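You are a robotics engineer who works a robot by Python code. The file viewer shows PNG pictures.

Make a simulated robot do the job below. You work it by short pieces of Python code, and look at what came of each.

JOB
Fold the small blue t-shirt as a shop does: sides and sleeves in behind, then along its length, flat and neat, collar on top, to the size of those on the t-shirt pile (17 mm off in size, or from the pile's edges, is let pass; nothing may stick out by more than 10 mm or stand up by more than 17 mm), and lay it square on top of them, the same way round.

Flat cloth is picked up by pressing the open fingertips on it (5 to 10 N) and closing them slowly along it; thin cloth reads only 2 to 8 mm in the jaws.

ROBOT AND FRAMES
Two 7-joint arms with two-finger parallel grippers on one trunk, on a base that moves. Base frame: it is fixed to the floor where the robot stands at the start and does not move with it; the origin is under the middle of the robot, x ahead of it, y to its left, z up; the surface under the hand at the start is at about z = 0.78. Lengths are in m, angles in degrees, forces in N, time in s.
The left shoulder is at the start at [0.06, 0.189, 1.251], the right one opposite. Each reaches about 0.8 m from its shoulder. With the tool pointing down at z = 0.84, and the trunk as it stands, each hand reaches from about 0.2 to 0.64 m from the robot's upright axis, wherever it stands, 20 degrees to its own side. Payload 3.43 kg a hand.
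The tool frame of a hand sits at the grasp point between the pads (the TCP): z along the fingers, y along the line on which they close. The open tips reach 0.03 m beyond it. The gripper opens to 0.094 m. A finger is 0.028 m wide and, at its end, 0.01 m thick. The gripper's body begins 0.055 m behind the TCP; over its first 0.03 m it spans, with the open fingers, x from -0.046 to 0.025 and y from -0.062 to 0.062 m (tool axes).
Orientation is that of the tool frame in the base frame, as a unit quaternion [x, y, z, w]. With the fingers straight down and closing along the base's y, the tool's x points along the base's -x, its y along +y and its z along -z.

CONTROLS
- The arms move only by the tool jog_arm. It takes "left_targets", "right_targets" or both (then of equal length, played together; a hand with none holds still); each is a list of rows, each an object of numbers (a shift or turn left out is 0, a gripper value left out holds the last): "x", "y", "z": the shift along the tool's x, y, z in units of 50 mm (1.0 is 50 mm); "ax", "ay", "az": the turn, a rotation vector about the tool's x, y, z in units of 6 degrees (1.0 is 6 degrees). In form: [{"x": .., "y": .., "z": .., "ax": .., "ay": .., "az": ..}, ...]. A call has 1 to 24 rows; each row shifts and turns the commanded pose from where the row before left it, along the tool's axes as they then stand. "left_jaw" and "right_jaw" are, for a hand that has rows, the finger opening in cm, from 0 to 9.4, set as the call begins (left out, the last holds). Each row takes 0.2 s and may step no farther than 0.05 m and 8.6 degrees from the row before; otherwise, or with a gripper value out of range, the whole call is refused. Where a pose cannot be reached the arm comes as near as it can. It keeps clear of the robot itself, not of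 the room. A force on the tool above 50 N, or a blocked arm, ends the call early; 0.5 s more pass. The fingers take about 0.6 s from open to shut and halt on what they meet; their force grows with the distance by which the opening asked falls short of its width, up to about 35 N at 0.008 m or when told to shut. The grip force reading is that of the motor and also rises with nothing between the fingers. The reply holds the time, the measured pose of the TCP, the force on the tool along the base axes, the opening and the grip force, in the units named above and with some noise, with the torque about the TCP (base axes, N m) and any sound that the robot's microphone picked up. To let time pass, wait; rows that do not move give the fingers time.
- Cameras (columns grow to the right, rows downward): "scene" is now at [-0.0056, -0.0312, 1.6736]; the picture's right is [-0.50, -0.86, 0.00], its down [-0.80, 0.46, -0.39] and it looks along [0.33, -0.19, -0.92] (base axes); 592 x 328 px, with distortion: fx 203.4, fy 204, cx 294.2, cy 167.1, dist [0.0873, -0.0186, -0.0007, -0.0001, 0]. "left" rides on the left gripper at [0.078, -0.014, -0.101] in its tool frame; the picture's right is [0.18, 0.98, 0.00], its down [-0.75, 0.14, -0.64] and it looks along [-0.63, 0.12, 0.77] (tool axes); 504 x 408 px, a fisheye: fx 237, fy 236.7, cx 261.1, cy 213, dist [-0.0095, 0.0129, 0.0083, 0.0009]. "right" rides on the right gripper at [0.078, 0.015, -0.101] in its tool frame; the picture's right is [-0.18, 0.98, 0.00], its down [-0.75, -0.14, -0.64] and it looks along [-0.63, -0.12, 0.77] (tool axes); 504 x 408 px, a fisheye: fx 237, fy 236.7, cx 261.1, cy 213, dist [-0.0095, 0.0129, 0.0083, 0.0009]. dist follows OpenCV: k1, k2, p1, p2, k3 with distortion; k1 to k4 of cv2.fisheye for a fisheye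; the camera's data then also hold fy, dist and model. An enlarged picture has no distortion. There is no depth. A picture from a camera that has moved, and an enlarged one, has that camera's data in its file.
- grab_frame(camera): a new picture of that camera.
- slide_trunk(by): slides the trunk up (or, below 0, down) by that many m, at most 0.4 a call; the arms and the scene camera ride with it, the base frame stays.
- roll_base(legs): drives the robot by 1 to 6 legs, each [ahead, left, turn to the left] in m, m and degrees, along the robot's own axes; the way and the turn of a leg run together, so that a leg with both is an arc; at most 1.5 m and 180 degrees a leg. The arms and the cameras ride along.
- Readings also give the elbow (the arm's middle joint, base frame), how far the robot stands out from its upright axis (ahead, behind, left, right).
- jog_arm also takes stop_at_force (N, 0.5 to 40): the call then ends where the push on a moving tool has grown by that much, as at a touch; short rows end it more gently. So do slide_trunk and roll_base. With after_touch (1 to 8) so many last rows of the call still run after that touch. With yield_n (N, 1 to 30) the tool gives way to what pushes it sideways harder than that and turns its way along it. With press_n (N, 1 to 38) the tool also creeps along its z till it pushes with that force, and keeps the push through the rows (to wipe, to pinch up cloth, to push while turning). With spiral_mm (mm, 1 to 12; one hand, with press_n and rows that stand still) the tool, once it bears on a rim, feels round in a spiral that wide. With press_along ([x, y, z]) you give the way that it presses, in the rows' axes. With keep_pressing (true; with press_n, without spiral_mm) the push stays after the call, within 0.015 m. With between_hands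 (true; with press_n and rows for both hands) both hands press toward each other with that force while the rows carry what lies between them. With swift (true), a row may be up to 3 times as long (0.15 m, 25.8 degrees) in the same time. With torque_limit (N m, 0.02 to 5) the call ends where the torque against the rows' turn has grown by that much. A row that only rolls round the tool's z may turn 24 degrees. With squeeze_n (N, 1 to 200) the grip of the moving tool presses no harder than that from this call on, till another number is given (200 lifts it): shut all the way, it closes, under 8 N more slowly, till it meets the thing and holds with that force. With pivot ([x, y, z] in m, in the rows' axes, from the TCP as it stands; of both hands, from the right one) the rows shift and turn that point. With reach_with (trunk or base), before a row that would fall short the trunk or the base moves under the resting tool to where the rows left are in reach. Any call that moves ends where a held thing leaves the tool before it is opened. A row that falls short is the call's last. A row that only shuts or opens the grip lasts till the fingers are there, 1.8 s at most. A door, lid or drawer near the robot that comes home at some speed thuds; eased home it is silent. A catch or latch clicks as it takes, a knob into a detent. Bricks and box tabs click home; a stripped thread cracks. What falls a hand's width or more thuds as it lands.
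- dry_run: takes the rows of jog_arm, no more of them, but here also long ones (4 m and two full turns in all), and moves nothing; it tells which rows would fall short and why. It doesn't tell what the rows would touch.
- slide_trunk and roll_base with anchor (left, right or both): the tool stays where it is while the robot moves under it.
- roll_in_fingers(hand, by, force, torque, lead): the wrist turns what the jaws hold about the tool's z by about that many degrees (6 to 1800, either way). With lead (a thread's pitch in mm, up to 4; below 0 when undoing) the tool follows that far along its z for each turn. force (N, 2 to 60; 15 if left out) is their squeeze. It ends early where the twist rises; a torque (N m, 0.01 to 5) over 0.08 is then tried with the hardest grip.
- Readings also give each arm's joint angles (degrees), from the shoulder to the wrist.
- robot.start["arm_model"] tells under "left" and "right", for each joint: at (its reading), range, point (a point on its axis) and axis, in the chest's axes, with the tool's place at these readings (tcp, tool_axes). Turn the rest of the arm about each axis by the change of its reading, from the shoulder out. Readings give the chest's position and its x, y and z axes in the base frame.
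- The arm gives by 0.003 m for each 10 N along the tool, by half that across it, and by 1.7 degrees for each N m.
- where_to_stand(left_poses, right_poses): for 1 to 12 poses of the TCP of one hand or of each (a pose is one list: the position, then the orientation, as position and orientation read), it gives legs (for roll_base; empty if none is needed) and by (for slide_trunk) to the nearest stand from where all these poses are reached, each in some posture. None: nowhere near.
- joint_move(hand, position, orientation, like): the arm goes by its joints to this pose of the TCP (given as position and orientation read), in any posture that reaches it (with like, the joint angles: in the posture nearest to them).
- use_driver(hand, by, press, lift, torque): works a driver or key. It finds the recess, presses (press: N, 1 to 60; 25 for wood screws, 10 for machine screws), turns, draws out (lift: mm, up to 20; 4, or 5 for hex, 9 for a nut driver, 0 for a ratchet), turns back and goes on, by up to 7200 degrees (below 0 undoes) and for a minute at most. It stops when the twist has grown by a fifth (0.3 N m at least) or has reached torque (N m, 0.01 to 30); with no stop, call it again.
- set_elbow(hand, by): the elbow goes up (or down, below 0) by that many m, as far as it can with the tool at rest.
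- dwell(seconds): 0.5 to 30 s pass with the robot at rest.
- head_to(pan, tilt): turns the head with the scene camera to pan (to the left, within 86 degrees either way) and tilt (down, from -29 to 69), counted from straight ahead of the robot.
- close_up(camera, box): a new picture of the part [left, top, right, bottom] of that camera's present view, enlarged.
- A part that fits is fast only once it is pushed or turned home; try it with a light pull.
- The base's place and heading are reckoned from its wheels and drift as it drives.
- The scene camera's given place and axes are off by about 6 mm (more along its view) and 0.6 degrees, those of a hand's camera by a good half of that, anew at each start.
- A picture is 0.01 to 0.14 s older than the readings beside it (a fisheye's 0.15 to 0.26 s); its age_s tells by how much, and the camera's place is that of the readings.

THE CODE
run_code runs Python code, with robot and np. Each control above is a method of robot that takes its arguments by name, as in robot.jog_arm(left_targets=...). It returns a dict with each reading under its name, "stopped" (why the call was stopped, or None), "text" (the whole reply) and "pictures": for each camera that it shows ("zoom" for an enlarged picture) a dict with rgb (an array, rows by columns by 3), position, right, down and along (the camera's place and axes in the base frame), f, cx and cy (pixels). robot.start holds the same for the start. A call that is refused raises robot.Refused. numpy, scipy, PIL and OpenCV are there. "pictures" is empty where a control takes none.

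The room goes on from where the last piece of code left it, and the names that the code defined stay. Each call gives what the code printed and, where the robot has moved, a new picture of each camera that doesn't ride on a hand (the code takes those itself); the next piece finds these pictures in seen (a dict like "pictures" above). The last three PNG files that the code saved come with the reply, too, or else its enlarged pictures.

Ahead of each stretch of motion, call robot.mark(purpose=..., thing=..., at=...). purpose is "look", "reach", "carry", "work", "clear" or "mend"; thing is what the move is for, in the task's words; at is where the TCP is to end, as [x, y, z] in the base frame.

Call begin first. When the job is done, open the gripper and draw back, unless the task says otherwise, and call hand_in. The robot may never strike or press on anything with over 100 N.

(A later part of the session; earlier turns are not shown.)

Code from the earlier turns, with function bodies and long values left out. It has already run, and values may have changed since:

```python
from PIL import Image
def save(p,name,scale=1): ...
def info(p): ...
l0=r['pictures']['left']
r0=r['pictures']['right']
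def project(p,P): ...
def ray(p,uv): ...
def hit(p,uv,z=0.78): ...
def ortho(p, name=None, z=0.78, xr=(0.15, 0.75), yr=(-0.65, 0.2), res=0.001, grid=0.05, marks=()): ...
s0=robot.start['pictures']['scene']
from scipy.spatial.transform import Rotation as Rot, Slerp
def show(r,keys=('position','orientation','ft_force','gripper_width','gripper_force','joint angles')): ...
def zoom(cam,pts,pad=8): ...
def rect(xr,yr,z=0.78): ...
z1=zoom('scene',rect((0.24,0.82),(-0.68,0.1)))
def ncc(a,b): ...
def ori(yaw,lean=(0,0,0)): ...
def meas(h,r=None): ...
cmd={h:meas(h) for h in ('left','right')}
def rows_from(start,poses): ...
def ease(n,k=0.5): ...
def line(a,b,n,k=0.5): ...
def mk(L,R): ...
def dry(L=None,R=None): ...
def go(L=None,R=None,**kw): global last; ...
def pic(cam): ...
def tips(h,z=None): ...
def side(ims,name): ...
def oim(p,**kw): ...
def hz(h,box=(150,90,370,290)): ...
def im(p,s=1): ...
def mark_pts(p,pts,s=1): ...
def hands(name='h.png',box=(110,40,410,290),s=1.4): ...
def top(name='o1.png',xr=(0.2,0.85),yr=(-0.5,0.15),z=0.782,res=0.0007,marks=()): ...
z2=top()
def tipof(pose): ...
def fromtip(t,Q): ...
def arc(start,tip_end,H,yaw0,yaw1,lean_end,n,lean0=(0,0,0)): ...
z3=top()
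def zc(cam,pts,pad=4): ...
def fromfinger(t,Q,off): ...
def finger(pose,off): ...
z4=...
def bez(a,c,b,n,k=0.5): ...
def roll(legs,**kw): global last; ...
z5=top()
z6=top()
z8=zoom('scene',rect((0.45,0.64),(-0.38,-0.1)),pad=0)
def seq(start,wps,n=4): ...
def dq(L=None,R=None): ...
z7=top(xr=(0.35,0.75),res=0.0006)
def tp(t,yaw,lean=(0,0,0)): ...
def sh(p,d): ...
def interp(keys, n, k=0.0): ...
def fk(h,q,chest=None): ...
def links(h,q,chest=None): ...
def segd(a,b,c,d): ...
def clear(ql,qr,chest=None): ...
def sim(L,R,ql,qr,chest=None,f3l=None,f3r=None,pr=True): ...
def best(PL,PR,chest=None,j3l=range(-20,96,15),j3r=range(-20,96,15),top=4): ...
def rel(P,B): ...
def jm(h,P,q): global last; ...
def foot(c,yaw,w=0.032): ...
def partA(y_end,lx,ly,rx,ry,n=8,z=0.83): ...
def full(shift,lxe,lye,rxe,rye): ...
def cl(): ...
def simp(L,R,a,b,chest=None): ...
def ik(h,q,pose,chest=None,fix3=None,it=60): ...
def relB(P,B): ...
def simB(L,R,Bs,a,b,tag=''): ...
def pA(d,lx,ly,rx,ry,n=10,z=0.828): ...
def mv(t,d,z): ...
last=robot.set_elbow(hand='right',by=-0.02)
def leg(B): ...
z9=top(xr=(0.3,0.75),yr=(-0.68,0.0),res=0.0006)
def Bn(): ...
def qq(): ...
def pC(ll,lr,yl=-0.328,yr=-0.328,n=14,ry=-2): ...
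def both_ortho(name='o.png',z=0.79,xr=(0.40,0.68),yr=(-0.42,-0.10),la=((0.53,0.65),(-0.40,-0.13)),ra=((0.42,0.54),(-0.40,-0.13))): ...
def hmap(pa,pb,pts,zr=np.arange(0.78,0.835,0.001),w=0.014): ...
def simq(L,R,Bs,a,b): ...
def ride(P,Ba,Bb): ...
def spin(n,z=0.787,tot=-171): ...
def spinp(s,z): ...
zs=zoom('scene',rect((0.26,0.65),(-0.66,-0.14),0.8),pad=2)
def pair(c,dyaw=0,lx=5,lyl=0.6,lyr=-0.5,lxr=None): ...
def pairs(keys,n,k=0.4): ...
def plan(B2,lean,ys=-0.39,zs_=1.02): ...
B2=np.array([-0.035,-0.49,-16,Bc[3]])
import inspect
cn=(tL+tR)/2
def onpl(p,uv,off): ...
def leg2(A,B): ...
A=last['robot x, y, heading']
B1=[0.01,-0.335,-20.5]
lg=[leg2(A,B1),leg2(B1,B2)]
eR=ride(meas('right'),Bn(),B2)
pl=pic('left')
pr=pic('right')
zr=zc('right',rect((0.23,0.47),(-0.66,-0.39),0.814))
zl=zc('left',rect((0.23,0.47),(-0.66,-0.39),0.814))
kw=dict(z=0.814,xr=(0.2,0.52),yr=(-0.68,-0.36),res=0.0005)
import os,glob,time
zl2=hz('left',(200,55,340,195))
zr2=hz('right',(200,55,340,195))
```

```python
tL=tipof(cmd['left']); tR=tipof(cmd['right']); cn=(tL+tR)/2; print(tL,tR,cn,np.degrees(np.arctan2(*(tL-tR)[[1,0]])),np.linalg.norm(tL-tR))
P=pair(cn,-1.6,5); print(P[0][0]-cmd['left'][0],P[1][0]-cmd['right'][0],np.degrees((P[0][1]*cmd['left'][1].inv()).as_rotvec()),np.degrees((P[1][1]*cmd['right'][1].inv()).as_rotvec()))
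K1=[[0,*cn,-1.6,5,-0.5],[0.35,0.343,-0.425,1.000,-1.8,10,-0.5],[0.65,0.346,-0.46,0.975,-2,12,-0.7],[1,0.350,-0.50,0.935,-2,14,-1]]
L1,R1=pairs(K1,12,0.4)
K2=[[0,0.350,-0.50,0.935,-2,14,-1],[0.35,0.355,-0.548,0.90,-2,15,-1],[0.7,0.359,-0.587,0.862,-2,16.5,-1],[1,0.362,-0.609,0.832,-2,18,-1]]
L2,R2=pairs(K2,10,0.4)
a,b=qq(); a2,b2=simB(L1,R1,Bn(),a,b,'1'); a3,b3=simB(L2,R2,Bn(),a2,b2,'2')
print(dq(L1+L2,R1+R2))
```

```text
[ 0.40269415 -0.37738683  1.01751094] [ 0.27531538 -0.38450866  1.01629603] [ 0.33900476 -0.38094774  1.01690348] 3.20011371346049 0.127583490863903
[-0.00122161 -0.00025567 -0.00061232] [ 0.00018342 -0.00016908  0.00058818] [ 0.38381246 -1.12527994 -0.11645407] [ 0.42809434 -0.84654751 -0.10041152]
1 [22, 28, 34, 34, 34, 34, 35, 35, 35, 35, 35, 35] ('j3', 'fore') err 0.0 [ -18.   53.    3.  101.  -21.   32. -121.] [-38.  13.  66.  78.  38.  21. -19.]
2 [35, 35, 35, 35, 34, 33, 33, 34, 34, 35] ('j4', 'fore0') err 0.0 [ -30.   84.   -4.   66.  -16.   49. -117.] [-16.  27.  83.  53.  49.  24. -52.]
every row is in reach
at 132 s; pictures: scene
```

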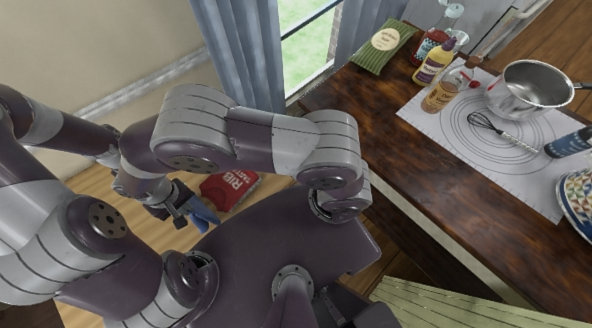

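```python
robot.mark(purpose='carry',thing='small blue t-shirt onto the t-shirt pile',at=[float(v) for v in R2[-1][0]])
go(L1,R1)
pl=pic('left'); pr=pic('right')
side([im(pl,1.5),im(pr,1.5)],'b.png')
zr=zc('right',rect((0.22,0.47),(-0.6,-0.36),0.814)); zl=zc('left',rect((0.22,0.47),(-0.6,-0.36),0.814))
kw=dict(z=0.82,xr=(0.2,0.52),yr=(-0.66,-0.34),res=0.0005,grid=0.02)
side([oim(zl,**kw),oim(zr,**kw)],'a.png')
side([im(hz('left',(110,40,350,240)),1.4),im(hz('right',(170,40,410,240)),1.4)],'c.png')
```

```text
clock: 134.5
stopped: None clock 134.5 base [-0.0366, -0.4912, -15.7] chest [-0.0328, -0.4897, 1.2472]
left position=[0.413, -0.5044, 0.9639] orientation=[0.992, 0.047, 0.002, -0.121] ft_force=[-0.5, -0.5, -0.2] gripper_width=0.0041 gripper_force=19.5 joint angles=[-18.3, 52.3, 4.5, 101.7, -21.9, 31.6, -120.8]
right position=[0.2858, -0.5102, 0.9644] orientation=[-0.046, 0.991, 0.121, 0.015] ft_force=[-0.1, -0.2, -0.2] gripper_width=0.0052 gripper_force=19.5 joint angles=[-38.3, 12.6, 66.1, 78.4, 38.1, 20.5, -18.5]
at 135 s; pictures: scene, b.png, a.png, c.png
```

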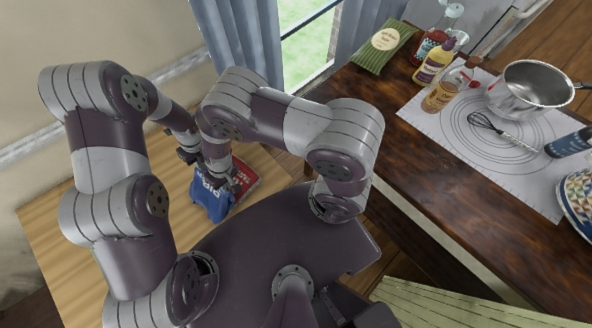

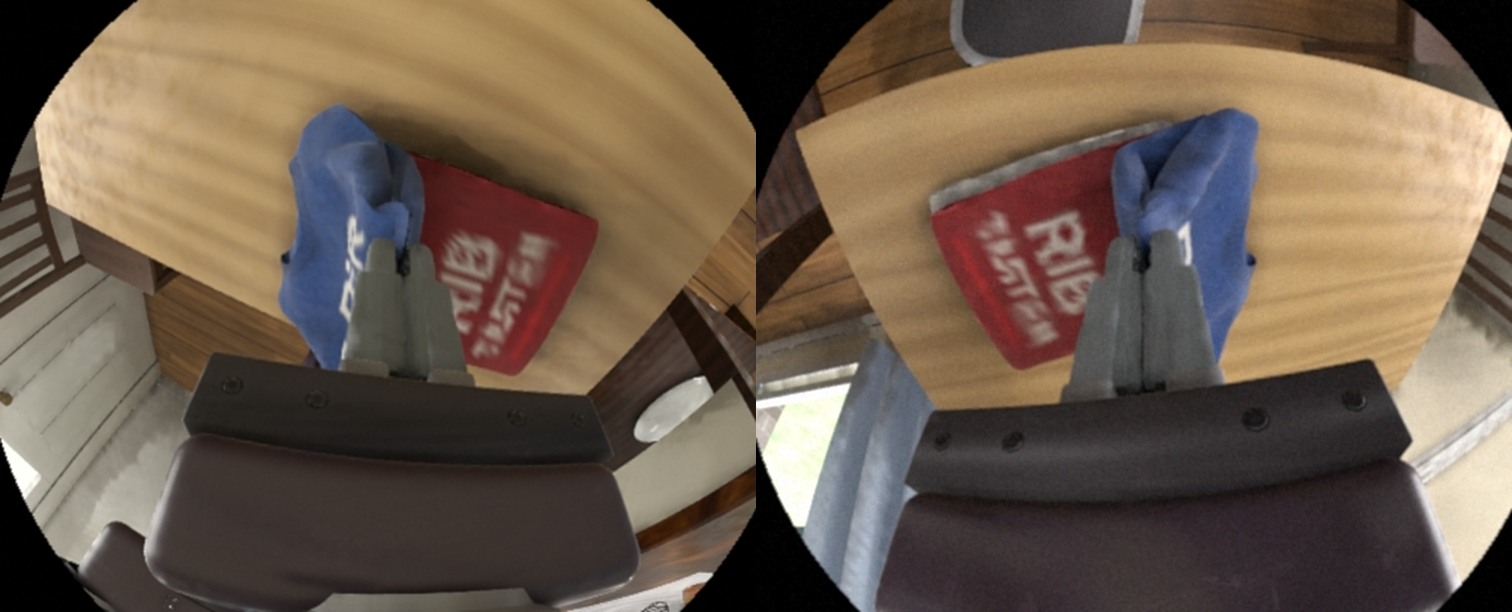

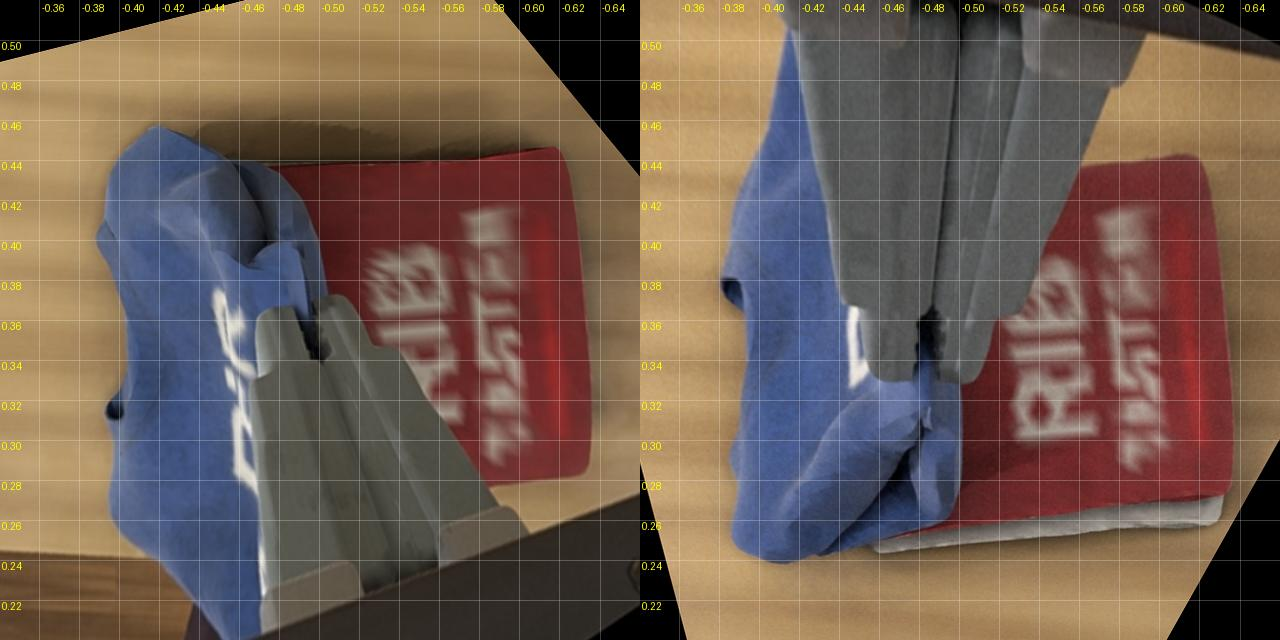

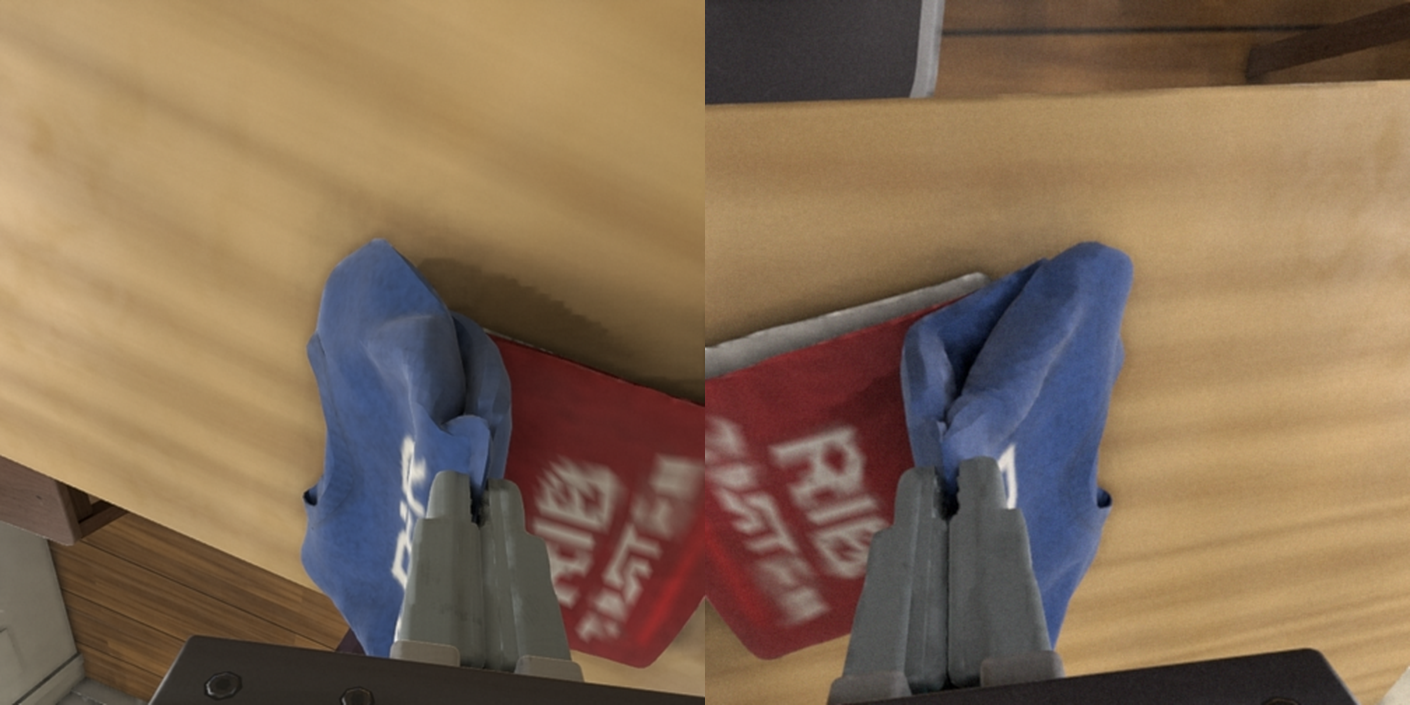

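```python
z=zc('scene',rect((0.22,0.48),(-0.66,-0.34),0.82),pad=6); im(z,2).save('b.png')
ortho(z,'a.png',z=0.82,xr=(0.2,0.52),yr=(-0.66,-0.34),res=0.0004,grid=0.02)
side([im(hz('left',(175,55,295,175)),1.4),im(hz('right',(225,55,345,175)),1.4)],'c.png')
```

```text
at 135 s; pictures: b.png, a.png, c.png
```

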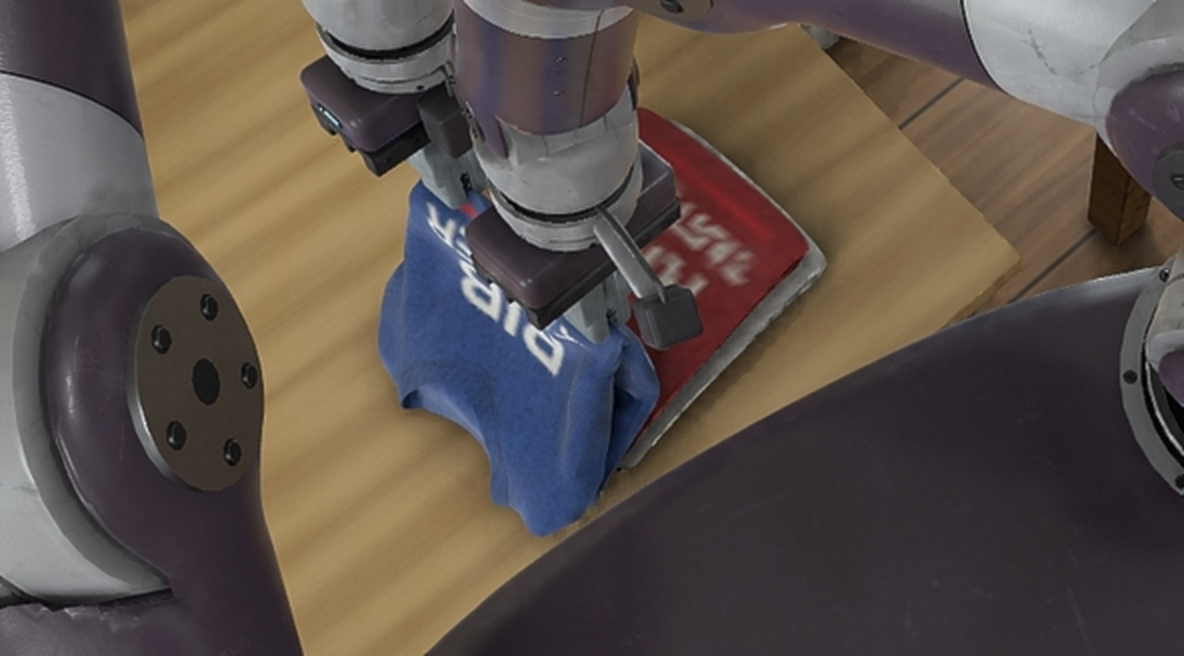

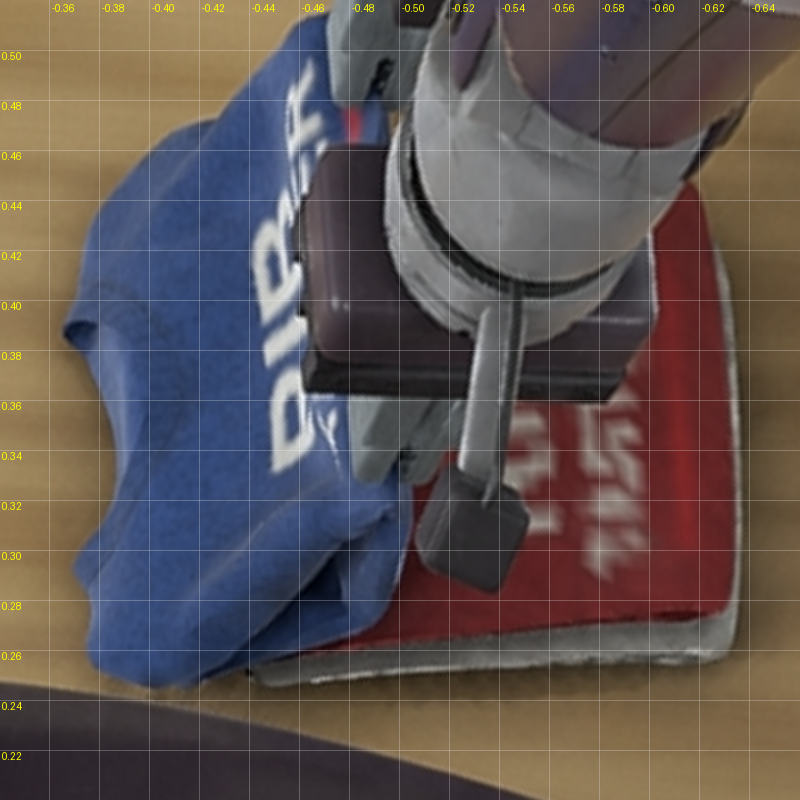

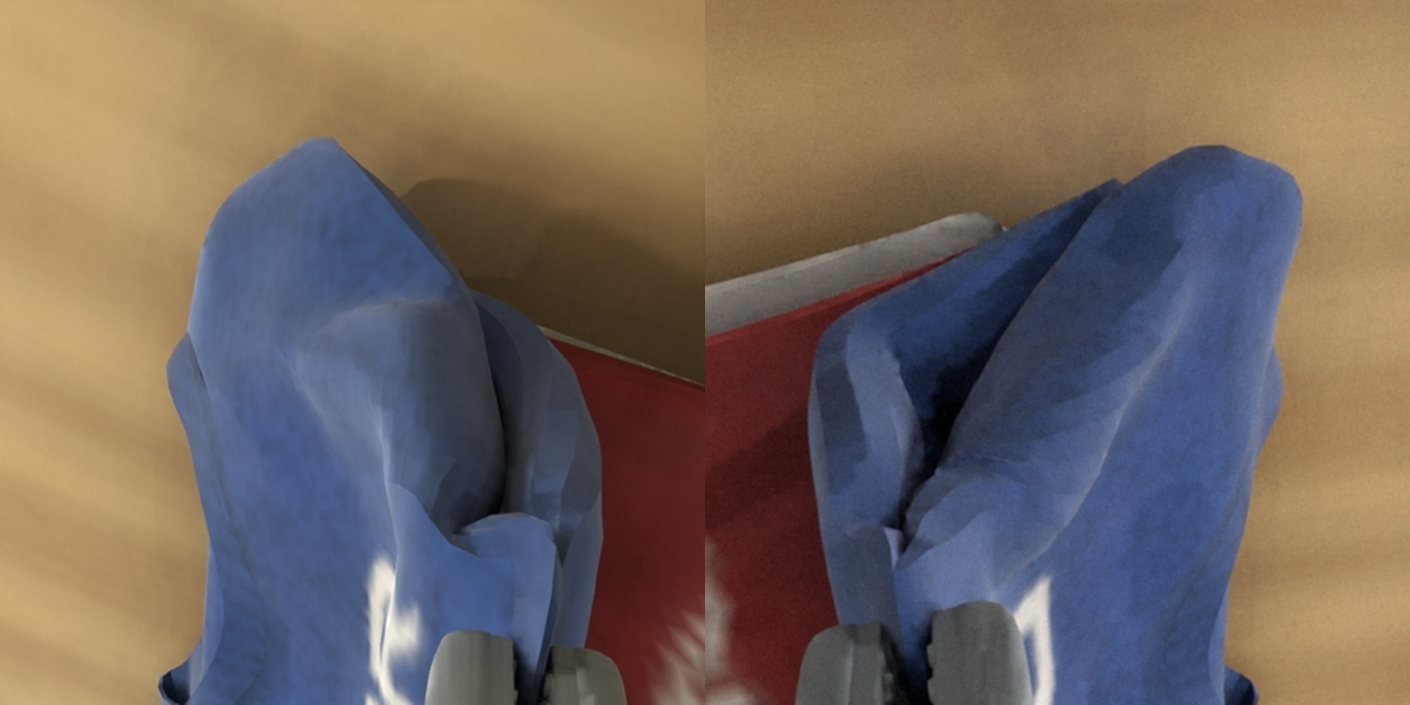

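```python
zl3=hz('left',(175,55,295,175)); zr3=hz('right',(225,55,345,175))
for nm,p,uv in (('far shoulder',zl3,(325/1.4,140/1.4)),('far hem',zl3,(490/1.4,295/1.4)),('near hem corner',zr3,((1115-705)/1.4,182/1.4)),('near shoulder',zr3,((1210-705)/1.4,146/1.4)),('near red',zr3,((960-705)/1.4,255/1.4))):
    print(nm,[hit(p,uv,z).round(3)[:2] for z in (0.80,0.82,0.84)])
```

```text
far shoulder [array([ 0.454, -0.411]), array([ 0.457, -0.418]), array([ 0.459, -0.425])]
far hem [array([ 0.437, -0.455]), array([ 0.441, -0.459]), array([ 0.445, -0.463])]
near hem corner [array([ 0.246, -0.421]), array([ 0.243, -0.429]), array([ 0.239, -0.437])]
near shoulder [array([ 0.242, -0.398]), array([ 0.239, -0.408]), array([ 0.236, -0.418])]
near red [array([ 0.255, -0.458]), array([ 0.251, -0.463]), array([ 0.247, -0.468])]
at 135 s; pictures: 463_zoom.png, 464_zoom.png
```

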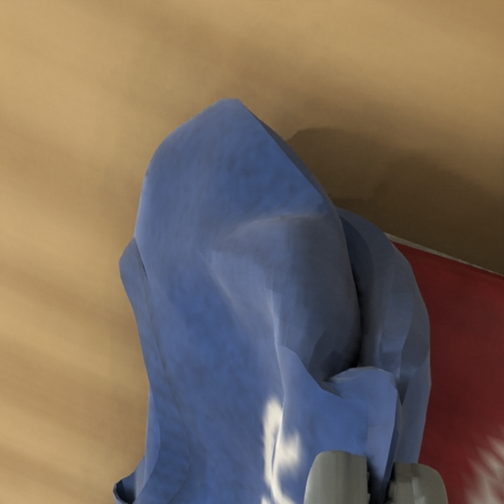

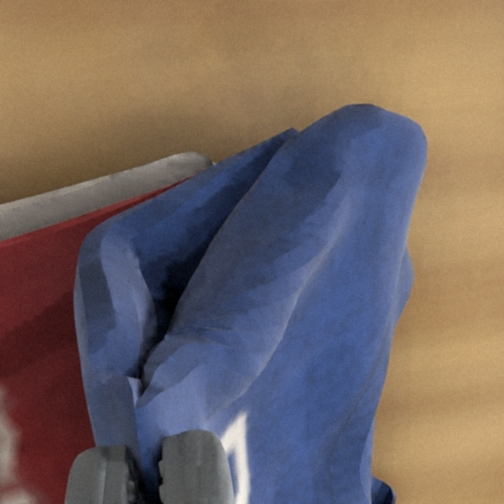

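```python
K2=[[0,0.350,-0.50,0.935,-2,14,-1],[0.42,0.355,-0.55,0.912,-2,15,-1],[0.78,0.3595,-0.586,0.872,-2,16.5,-1],[1,0.3615,-0.600,0.843,-2,17.5,-1]]
L2,R2=pairs(K2,11,0.4)
a,b=qq(); simB(L2,R2,Bn(),a,b,'2')
go(L2,R2)
def look(zz=0.83,scene=True):
    global pl,pr,zl,zr,zs
    pl=pic('left'); pr=pic('right')
    side([im(pl,1.5),im(pr,1.5)],'b.png')
    R_=rect((0.22,0.47),(-0.66,-0.37),zz)
    zr=zc('right',R_); zl=zc('left',R_); zs=zc('scene',R_,pad=6)
    kw=dict(z=zz,xr=(0.2,0.5),yr=(-0.67,-0.36),res=0.0005,grid=0.02)
    side([oim(zl,**kw),oim(zr,**kw)],'a.png')
    side([im(zs,1.6),oim(zs,**kw)],'c.png')
look()
```

```text
2 [35, 35, 35, 35, 35, 35, 34, 34, 34, 33, 33] ('j4', 'fore0') err 0.0 [ -29.   80.   -2.   70.  -17.   46. -117.] [-18.  24.  82.  56.  49.  23. -50.]
clock: 137.9
stopped: None clock 137.9 base [-0.0366, -0.4912, -15.7] chest [-0.0329, -0.4906, 1.247]
left position=[0.4259, -0.6066, 0.8714] orientation=[0.987, 0.049, 0.005, -0.152] ft_force=[-0.7, 0.3, 0.0] gripper_width=0.0041 gripper_force=19.3 joint angles=[-28.5, 78.4, -0.7, 70.3, -17.1, 45.8, -116.5]
right position=[0.2976, -0.6129, 0.8716] orientation=[-0.045, 0.987, 0.152, 0.017] ft_force=[0.0, -0.4, -0.2] gripper_width=0.0052 gripper_force=18.7 joint angles=[-18.3, 23.6, 82.4, 56.5, 49.8, 23.1, -49.9]
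at 138 s; pictures: scene, b.png, a.png, c.png
```

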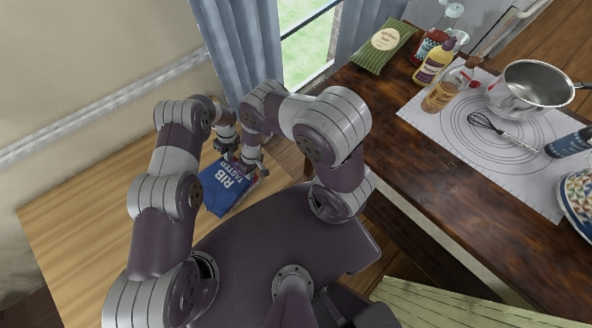

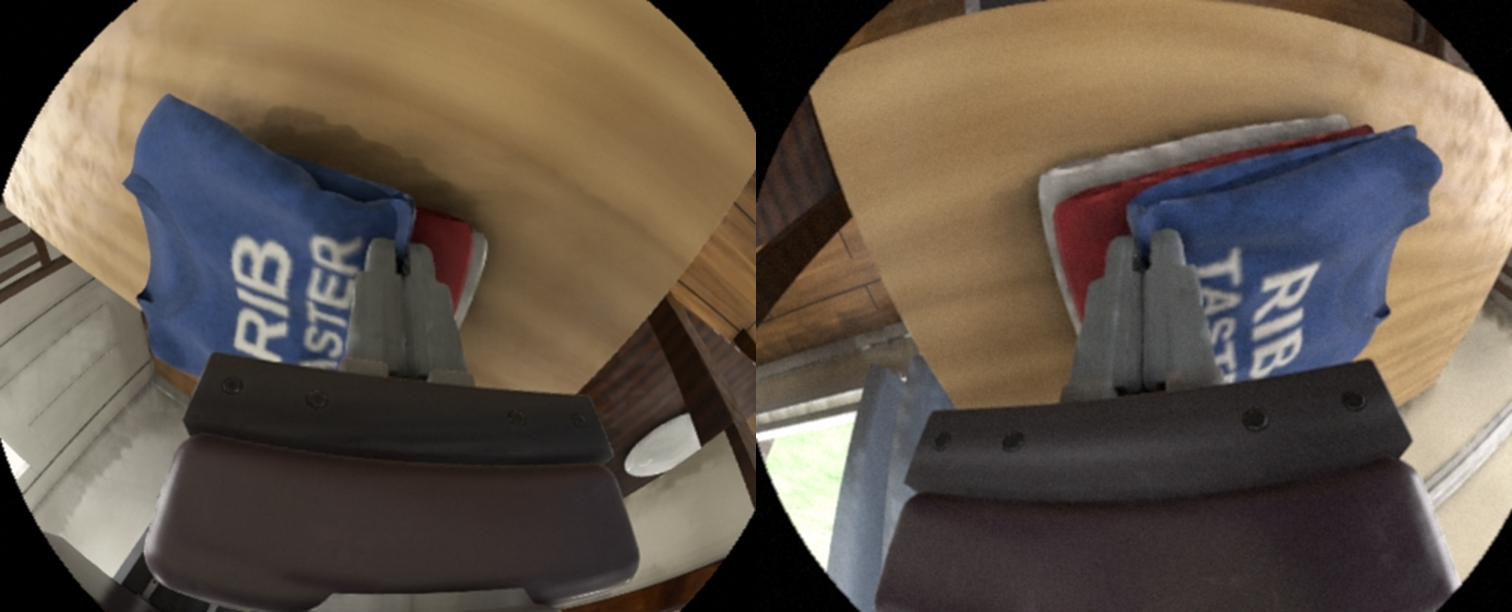

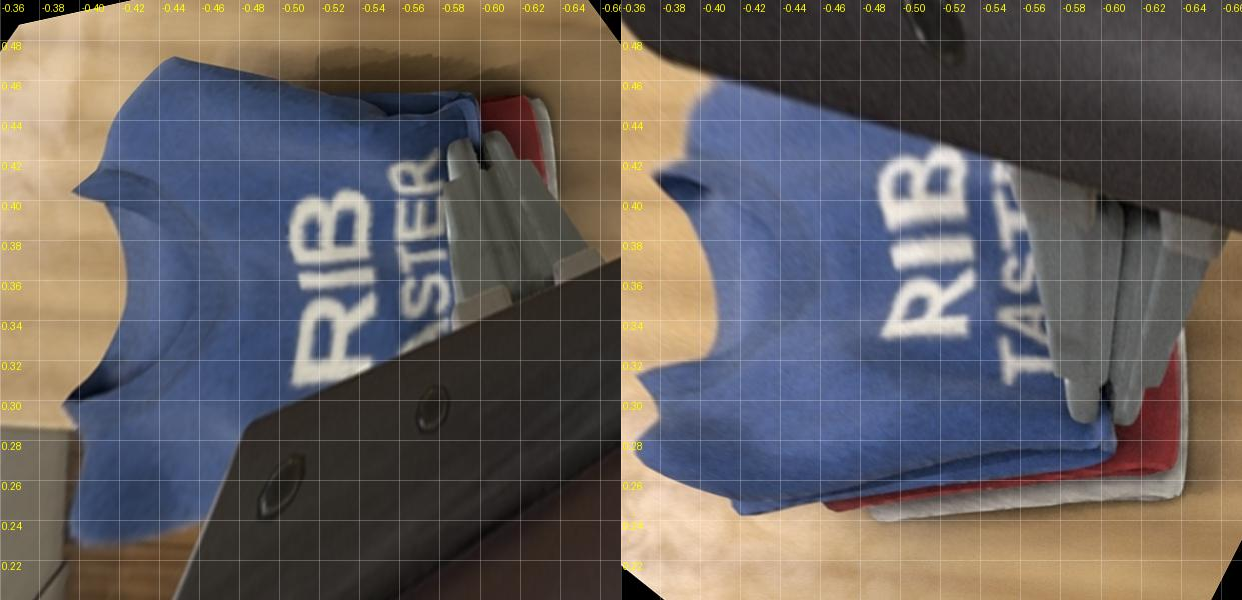

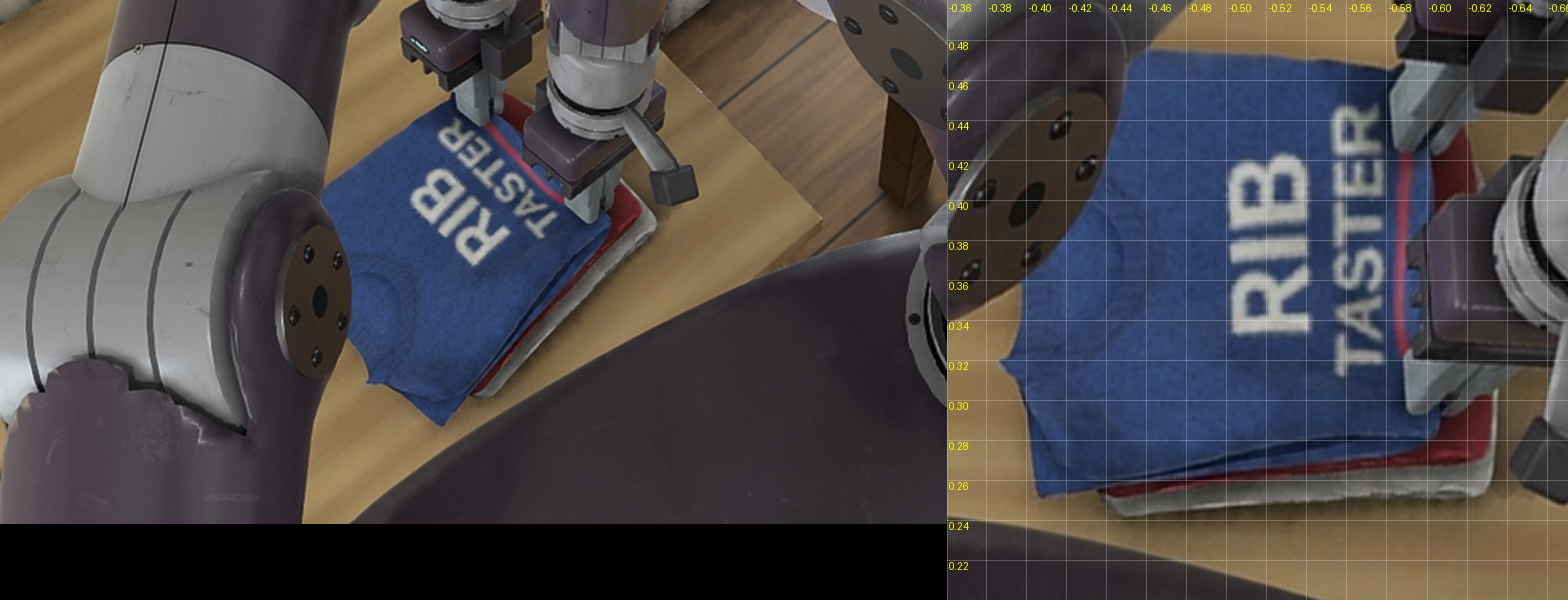

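```python
kw=dict(z=0.785,xr=(0.22,0.82),yr=(-0.45,0.12),res=0.0011,grid=0.05)
side([oim(z1,**kw),oim(z2,**kw),oim(z3,**kw)],'a.png')
side([oim(z4,**kw),oim(z5,**kw),oim(z6,**kw)],'b.png')
side([oim(z7,**kw),oim(z8,**kw),oim(z9,**kw)],'c.png')
```

```text
at 138 s; pictures: a.png, b.png, c.png
```

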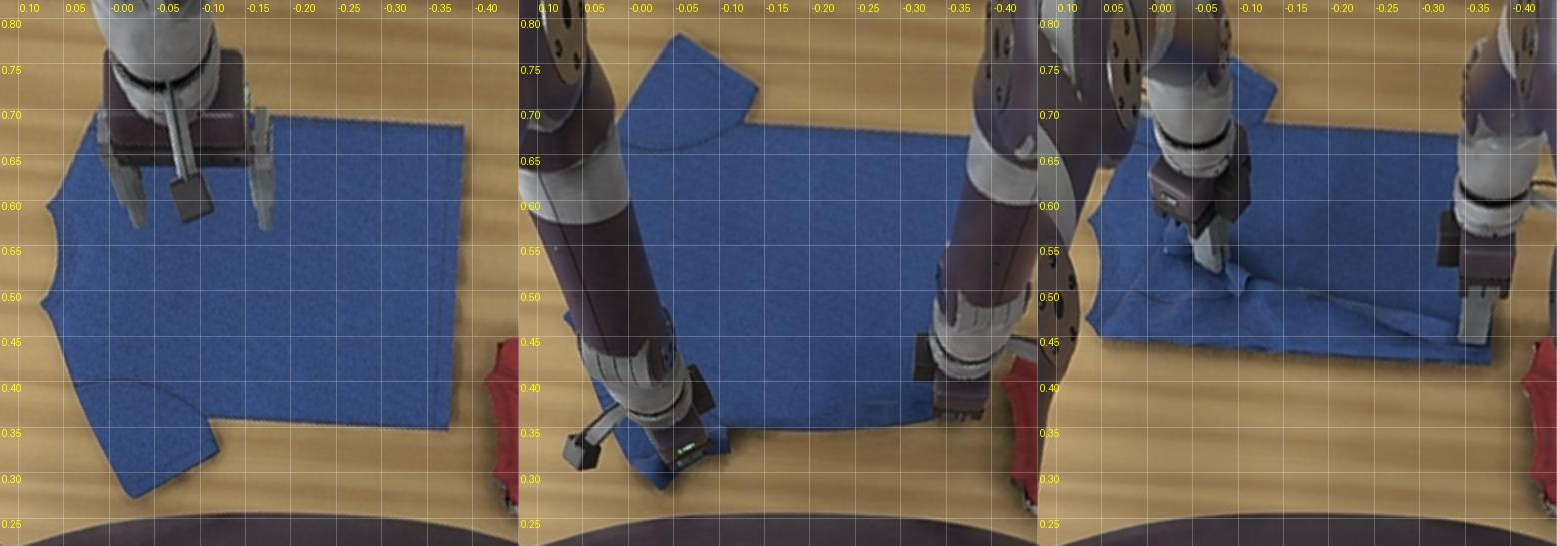

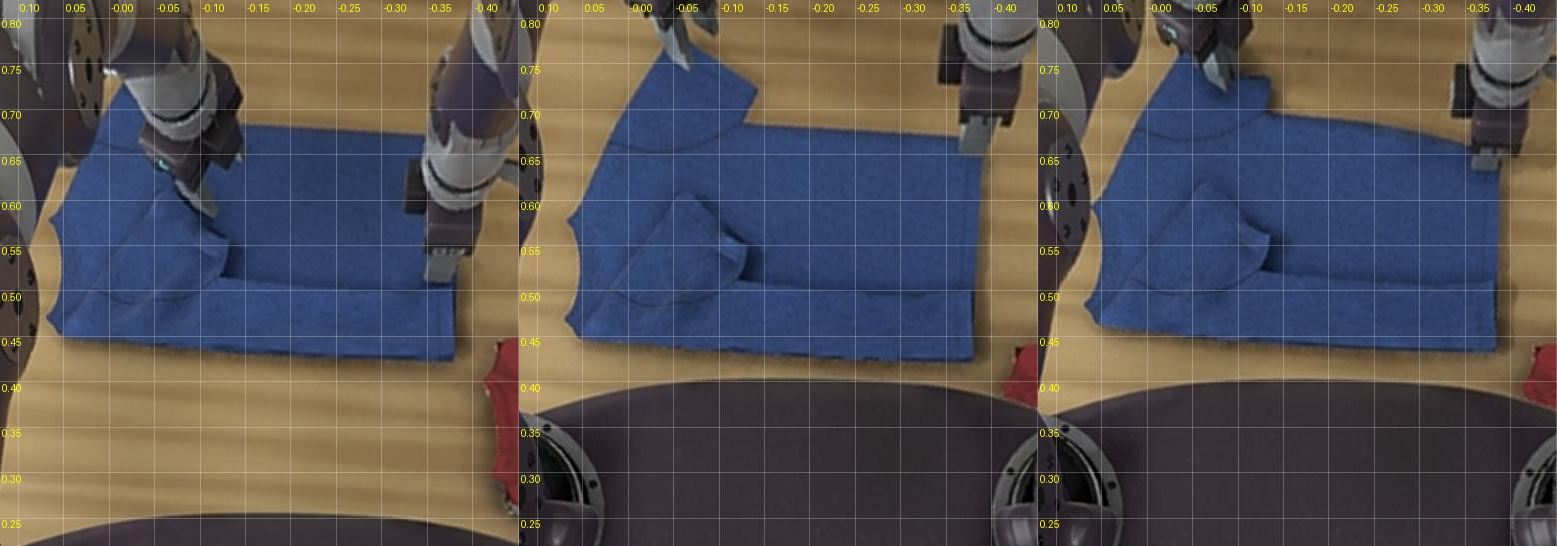

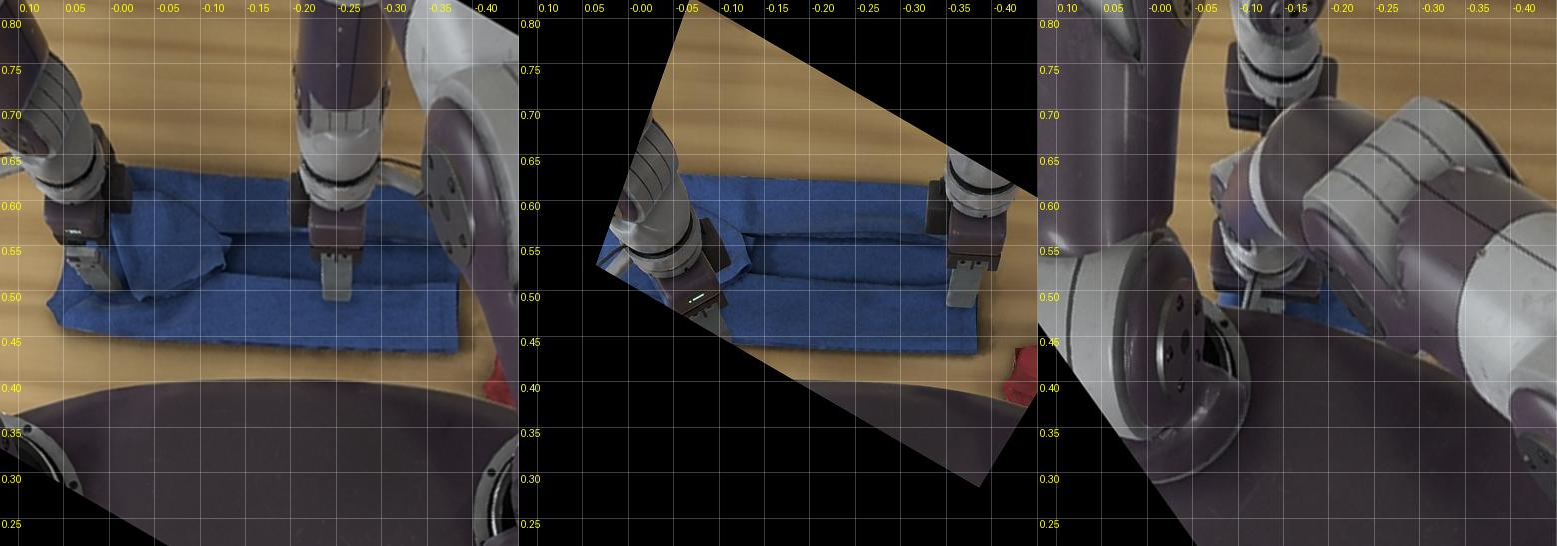

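```python
import linecache
ks=[k for k in linecache.cache if not k.startswith('/')]
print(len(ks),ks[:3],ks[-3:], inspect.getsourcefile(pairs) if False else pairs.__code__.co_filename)
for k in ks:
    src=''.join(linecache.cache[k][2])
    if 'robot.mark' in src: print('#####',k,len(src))
```

```text
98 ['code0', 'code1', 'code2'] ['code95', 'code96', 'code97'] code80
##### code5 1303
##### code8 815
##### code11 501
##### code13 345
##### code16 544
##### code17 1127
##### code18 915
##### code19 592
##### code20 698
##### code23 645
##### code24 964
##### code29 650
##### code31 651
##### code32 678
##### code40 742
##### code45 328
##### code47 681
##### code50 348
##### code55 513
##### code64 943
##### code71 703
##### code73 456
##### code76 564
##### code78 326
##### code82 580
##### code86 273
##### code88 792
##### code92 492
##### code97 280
at 138 s; pictures: none, as the robot has not moved
```

```python
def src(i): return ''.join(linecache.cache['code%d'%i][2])
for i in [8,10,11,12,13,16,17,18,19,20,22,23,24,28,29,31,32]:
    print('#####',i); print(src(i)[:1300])
```

```text
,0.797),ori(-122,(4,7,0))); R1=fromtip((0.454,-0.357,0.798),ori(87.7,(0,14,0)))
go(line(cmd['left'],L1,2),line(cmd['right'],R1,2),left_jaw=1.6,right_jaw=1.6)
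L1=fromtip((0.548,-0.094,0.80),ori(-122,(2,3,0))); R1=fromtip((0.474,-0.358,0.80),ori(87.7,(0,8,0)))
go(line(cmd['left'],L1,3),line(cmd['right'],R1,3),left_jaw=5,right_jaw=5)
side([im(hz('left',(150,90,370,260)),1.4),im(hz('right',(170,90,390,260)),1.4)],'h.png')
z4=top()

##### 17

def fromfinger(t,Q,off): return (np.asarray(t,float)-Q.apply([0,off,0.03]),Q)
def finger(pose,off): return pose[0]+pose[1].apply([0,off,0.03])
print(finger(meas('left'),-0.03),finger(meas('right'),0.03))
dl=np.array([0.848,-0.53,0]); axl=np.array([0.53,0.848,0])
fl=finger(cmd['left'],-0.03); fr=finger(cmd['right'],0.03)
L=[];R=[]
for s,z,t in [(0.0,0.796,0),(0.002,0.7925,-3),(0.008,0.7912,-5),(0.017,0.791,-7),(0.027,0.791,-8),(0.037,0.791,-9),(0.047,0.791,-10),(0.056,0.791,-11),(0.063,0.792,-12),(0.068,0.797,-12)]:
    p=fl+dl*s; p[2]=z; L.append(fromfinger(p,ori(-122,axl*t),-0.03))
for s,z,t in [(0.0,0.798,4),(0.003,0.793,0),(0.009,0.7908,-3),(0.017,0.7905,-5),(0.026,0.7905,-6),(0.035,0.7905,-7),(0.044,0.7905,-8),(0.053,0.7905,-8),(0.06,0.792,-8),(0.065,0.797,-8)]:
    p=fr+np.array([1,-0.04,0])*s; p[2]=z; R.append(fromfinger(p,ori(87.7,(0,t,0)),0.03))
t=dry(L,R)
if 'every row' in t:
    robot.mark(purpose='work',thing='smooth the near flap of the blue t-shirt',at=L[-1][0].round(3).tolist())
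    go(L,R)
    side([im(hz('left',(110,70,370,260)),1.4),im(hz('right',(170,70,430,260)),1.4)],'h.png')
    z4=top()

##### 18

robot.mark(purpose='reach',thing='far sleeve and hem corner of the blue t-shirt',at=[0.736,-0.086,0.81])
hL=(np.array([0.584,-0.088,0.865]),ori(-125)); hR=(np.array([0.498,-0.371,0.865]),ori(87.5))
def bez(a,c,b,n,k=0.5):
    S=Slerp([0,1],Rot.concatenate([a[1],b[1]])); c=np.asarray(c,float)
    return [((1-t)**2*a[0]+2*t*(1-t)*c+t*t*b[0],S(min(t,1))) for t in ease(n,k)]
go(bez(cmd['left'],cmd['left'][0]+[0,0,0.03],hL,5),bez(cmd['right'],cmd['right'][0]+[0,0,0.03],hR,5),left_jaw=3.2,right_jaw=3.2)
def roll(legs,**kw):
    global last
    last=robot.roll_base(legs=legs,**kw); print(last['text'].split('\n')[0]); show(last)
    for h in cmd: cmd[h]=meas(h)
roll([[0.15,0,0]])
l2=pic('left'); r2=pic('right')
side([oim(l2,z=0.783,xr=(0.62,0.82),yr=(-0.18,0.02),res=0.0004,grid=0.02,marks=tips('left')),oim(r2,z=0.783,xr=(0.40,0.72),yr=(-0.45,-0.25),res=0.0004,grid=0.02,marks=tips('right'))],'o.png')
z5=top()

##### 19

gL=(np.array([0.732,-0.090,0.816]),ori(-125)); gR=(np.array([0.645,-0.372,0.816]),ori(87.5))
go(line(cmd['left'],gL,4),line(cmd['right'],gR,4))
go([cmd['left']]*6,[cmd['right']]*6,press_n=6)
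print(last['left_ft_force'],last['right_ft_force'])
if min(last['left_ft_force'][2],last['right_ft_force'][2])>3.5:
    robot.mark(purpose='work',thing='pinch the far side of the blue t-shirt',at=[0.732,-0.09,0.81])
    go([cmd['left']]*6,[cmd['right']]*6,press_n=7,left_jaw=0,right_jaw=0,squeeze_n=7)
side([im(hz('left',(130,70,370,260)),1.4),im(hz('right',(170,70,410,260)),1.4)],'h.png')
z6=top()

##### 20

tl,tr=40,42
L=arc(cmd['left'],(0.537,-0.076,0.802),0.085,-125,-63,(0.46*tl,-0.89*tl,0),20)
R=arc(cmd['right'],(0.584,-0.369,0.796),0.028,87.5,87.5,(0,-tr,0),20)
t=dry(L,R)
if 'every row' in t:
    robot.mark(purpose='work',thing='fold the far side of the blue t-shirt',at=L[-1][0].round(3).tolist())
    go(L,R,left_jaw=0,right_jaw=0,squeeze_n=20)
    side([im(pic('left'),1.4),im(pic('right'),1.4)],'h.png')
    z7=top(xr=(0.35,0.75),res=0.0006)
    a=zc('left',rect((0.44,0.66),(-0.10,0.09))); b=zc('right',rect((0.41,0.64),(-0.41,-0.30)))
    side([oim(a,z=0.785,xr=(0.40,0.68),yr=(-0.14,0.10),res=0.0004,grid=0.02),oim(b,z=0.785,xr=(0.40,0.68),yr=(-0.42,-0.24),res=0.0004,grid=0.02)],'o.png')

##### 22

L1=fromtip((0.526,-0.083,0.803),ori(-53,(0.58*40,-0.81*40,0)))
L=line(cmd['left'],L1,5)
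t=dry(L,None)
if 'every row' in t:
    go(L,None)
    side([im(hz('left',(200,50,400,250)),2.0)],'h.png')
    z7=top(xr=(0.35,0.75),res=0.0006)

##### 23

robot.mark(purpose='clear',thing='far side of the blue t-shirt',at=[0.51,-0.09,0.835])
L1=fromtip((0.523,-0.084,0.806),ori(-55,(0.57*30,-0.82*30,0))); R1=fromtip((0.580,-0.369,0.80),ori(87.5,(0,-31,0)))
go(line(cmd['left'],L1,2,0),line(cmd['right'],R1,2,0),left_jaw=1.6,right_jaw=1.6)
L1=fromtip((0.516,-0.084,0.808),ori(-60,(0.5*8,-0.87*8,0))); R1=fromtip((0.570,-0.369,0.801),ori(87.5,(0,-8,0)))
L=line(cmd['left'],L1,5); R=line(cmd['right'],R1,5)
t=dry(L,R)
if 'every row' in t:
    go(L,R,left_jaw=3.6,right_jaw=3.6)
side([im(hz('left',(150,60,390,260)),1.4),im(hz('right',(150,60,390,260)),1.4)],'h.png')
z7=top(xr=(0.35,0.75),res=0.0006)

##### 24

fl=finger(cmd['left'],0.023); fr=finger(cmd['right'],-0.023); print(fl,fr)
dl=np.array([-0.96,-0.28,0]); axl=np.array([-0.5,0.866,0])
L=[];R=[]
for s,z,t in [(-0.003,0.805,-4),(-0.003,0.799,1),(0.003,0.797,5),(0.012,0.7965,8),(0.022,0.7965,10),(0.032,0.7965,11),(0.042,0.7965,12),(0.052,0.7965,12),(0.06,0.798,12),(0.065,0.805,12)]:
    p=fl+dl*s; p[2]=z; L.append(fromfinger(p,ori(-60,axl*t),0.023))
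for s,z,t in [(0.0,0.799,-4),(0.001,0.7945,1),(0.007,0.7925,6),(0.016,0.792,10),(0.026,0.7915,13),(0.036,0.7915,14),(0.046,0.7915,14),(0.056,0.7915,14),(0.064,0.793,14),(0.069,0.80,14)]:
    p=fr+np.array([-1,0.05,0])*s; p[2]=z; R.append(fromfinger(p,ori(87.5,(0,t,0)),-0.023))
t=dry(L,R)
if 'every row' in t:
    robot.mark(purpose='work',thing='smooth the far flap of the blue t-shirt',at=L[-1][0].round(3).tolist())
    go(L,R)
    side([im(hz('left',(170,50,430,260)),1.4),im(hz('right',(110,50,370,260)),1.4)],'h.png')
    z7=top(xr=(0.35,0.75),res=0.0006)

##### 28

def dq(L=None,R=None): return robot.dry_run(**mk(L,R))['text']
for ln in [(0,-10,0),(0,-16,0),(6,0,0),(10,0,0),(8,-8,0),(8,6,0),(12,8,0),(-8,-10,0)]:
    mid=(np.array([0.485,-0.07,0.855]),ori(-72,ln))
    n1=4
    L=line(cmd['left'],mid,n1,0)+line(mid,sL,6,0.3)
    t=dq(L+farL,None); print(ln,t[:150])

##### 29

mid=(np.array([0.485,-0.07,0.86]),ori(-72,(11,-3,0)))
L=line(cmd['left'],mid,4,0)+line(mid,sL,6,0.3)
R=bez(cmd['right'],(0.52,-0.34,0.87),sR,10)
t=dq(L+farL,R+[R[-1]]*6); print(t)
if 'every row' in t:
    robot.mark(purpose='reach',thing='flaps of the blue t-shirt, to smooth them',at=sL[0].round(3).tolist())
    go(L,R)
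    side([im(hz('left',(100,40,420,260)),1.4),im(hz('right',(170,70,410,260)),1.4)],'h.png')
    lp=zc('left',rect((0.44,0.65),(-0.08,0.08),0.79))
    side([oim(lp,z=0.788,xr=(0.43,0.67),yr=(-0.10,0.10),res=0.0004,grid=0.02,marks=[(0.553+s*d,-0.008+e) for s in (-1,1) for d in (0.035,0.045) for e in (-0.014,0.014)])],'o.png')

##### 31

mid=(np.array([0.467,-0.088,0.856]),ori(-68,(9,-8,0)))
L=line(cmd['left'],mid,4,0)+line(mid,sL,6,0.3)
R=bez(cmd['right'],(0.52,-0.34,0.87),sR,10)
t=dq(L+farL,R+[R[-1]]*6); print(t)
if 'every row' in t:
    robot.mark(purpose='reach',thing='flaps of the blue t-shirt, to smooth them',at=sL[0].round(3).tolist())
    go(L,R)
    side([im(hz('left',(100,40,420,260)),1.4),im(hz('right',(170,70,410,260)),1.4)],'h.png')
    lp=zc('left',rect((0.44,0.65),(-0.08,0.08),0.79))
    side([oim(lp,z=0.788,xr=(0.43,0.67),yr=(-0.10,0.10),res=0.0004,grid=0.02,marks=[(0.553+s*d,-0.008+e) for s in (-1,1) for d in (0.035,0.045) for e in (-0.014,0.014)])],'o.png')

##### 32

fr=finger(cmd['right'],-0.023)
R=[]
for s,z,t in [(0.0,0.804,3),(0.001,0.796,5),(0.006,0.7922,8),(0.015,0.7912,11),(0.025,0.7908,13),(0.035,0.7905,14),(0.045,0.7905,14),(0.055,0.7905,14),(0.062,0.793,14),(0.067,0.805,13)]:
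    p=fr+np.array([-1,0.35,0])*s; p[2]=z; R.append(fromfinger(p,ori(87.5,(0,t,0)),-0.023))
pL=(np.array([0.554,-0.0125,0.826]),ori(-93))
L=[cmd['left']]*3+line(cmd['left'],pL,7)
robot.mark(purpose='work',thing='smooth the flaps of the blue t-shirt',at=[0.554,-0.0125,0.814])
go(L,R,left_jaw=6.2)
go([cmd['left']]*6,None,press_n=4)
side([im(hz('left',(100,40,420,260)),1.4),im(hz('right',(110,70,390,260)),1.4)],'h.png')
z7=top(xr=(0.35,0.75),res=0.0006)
at 138 s; pictures: none, as the robot has not moved
```

```python
ps=pic('scene')
side([oim(ps,z=0.78,xr=(0.1,0.9),yr=(-0.85,0.25),res=0.0014,grid=0.05),oim(s0,z=0.78,xr=(0.1,0.9),yr=(-0.85,0.25),res=0.0014,grid=0.05)],'a.png')
side([oim(r0,z=0.78,xr=(0.1,0.9),yr=(-0.85,0.25),res=0.0014,grid=0.05),oim(l0,z=0.78,xr=(0.1,0.9),yr=(-0.85,0.25),res=0.0014,grid=0.05)],'b.png')
a,b=qq(); B=Bn(); print(B)
cn=(tipof(cmd['left'])+tipof(cmd['right']))/2
for yend in (-0.36,-0.30,-0.26):
  for ln in (-5,-20):
    L,R=pairs([[0,*cn,-2,17.5,-1],[0.3,0.355,-0.55,0.93,-2,10,-1],[0.55,0.35,-0.49,1.035,-2,-5,-1],[0.8,0.345,(yend-0.49)/2,0.90,-1,ln,-1],[1,0.34,yend,0.805,0,ln,-1]],20,0)
    simB(L,R,B,a,b,'%g %g'%(yend,ln))
```

```text
[ -0.0329  -0.4906 -15.7      1.247 ]
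-0.36 -5 [33, 33, 33, 33, 33, 33, 34, 35, 35, 35, 35, 35, 35, 30, 31, 15, -1, -4, -2, 3] ('j4', 'fore0') err 0.0162 [  11.   28.   95.   32.    5.   25. -172.] [-64.  65.  33.  54.  -7.  32.  48.]
-0.36 -20 [33, 33, 33, 33, 33, 33, 34, 35, 35, 35, 35, 35, 14, -8, -20, -19, -15, -8, 1, 7] ('j4', 'fore0') err 0.0873 [  11.   33.   95.   22.   12.   33. -172.] [-69.  80.  19.  43. -15.  55.  56.]
-0.3 -5 [33, 33, 33, 33, 33, 33, 34, 35, 35, 35, 35, 35, 31, 35, 15, -5, -5, 0, 9, 13] ('j4', 'fore0') err 0.0265 [  24.   75.   -5.  113.  -71.   -5. -111.] [-69.  76.  24.  42.  -5.  43.  50.]
-0.3 -20 [33, 33, 33, 33, 33, 33, 34, 35, 35, 35, 35, 35, 11, -12, -20, -14, -3, 0, 6, -1] ('j4', 'fore0') err 0.1057 [  19.   32.   95.   25.    5.   31. -172.] [-73.  97. -17.  66. -14.  55.  58.]
-0.26 -5 [33, 33, 33, 33, 33, 33, 34, 35, 35, 35, 35, 35, 28, 33, -1, -6, -3, 6, 2, 18] ('j4', 'fore0') err 0.0283 [ 31.  79. -13. 115. -95.  -5. -93.] [-72.  88.  13.  30.  -4.  53.  51.]
-0.26 -20 [33, 33, 33, 33, 33, 33, 34, 35, 35, 35, 35, 35, 10, -15, -19, -12, -7, -26, -22, -42] ('j3', 'fore') err 0.1087 [  40.   82.  -14.  109. -121.  -21.  -75.] [-75.  81.  -7.  57. -13.  55.  59.]
at 138 s; pictures: a.png, b.png
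```

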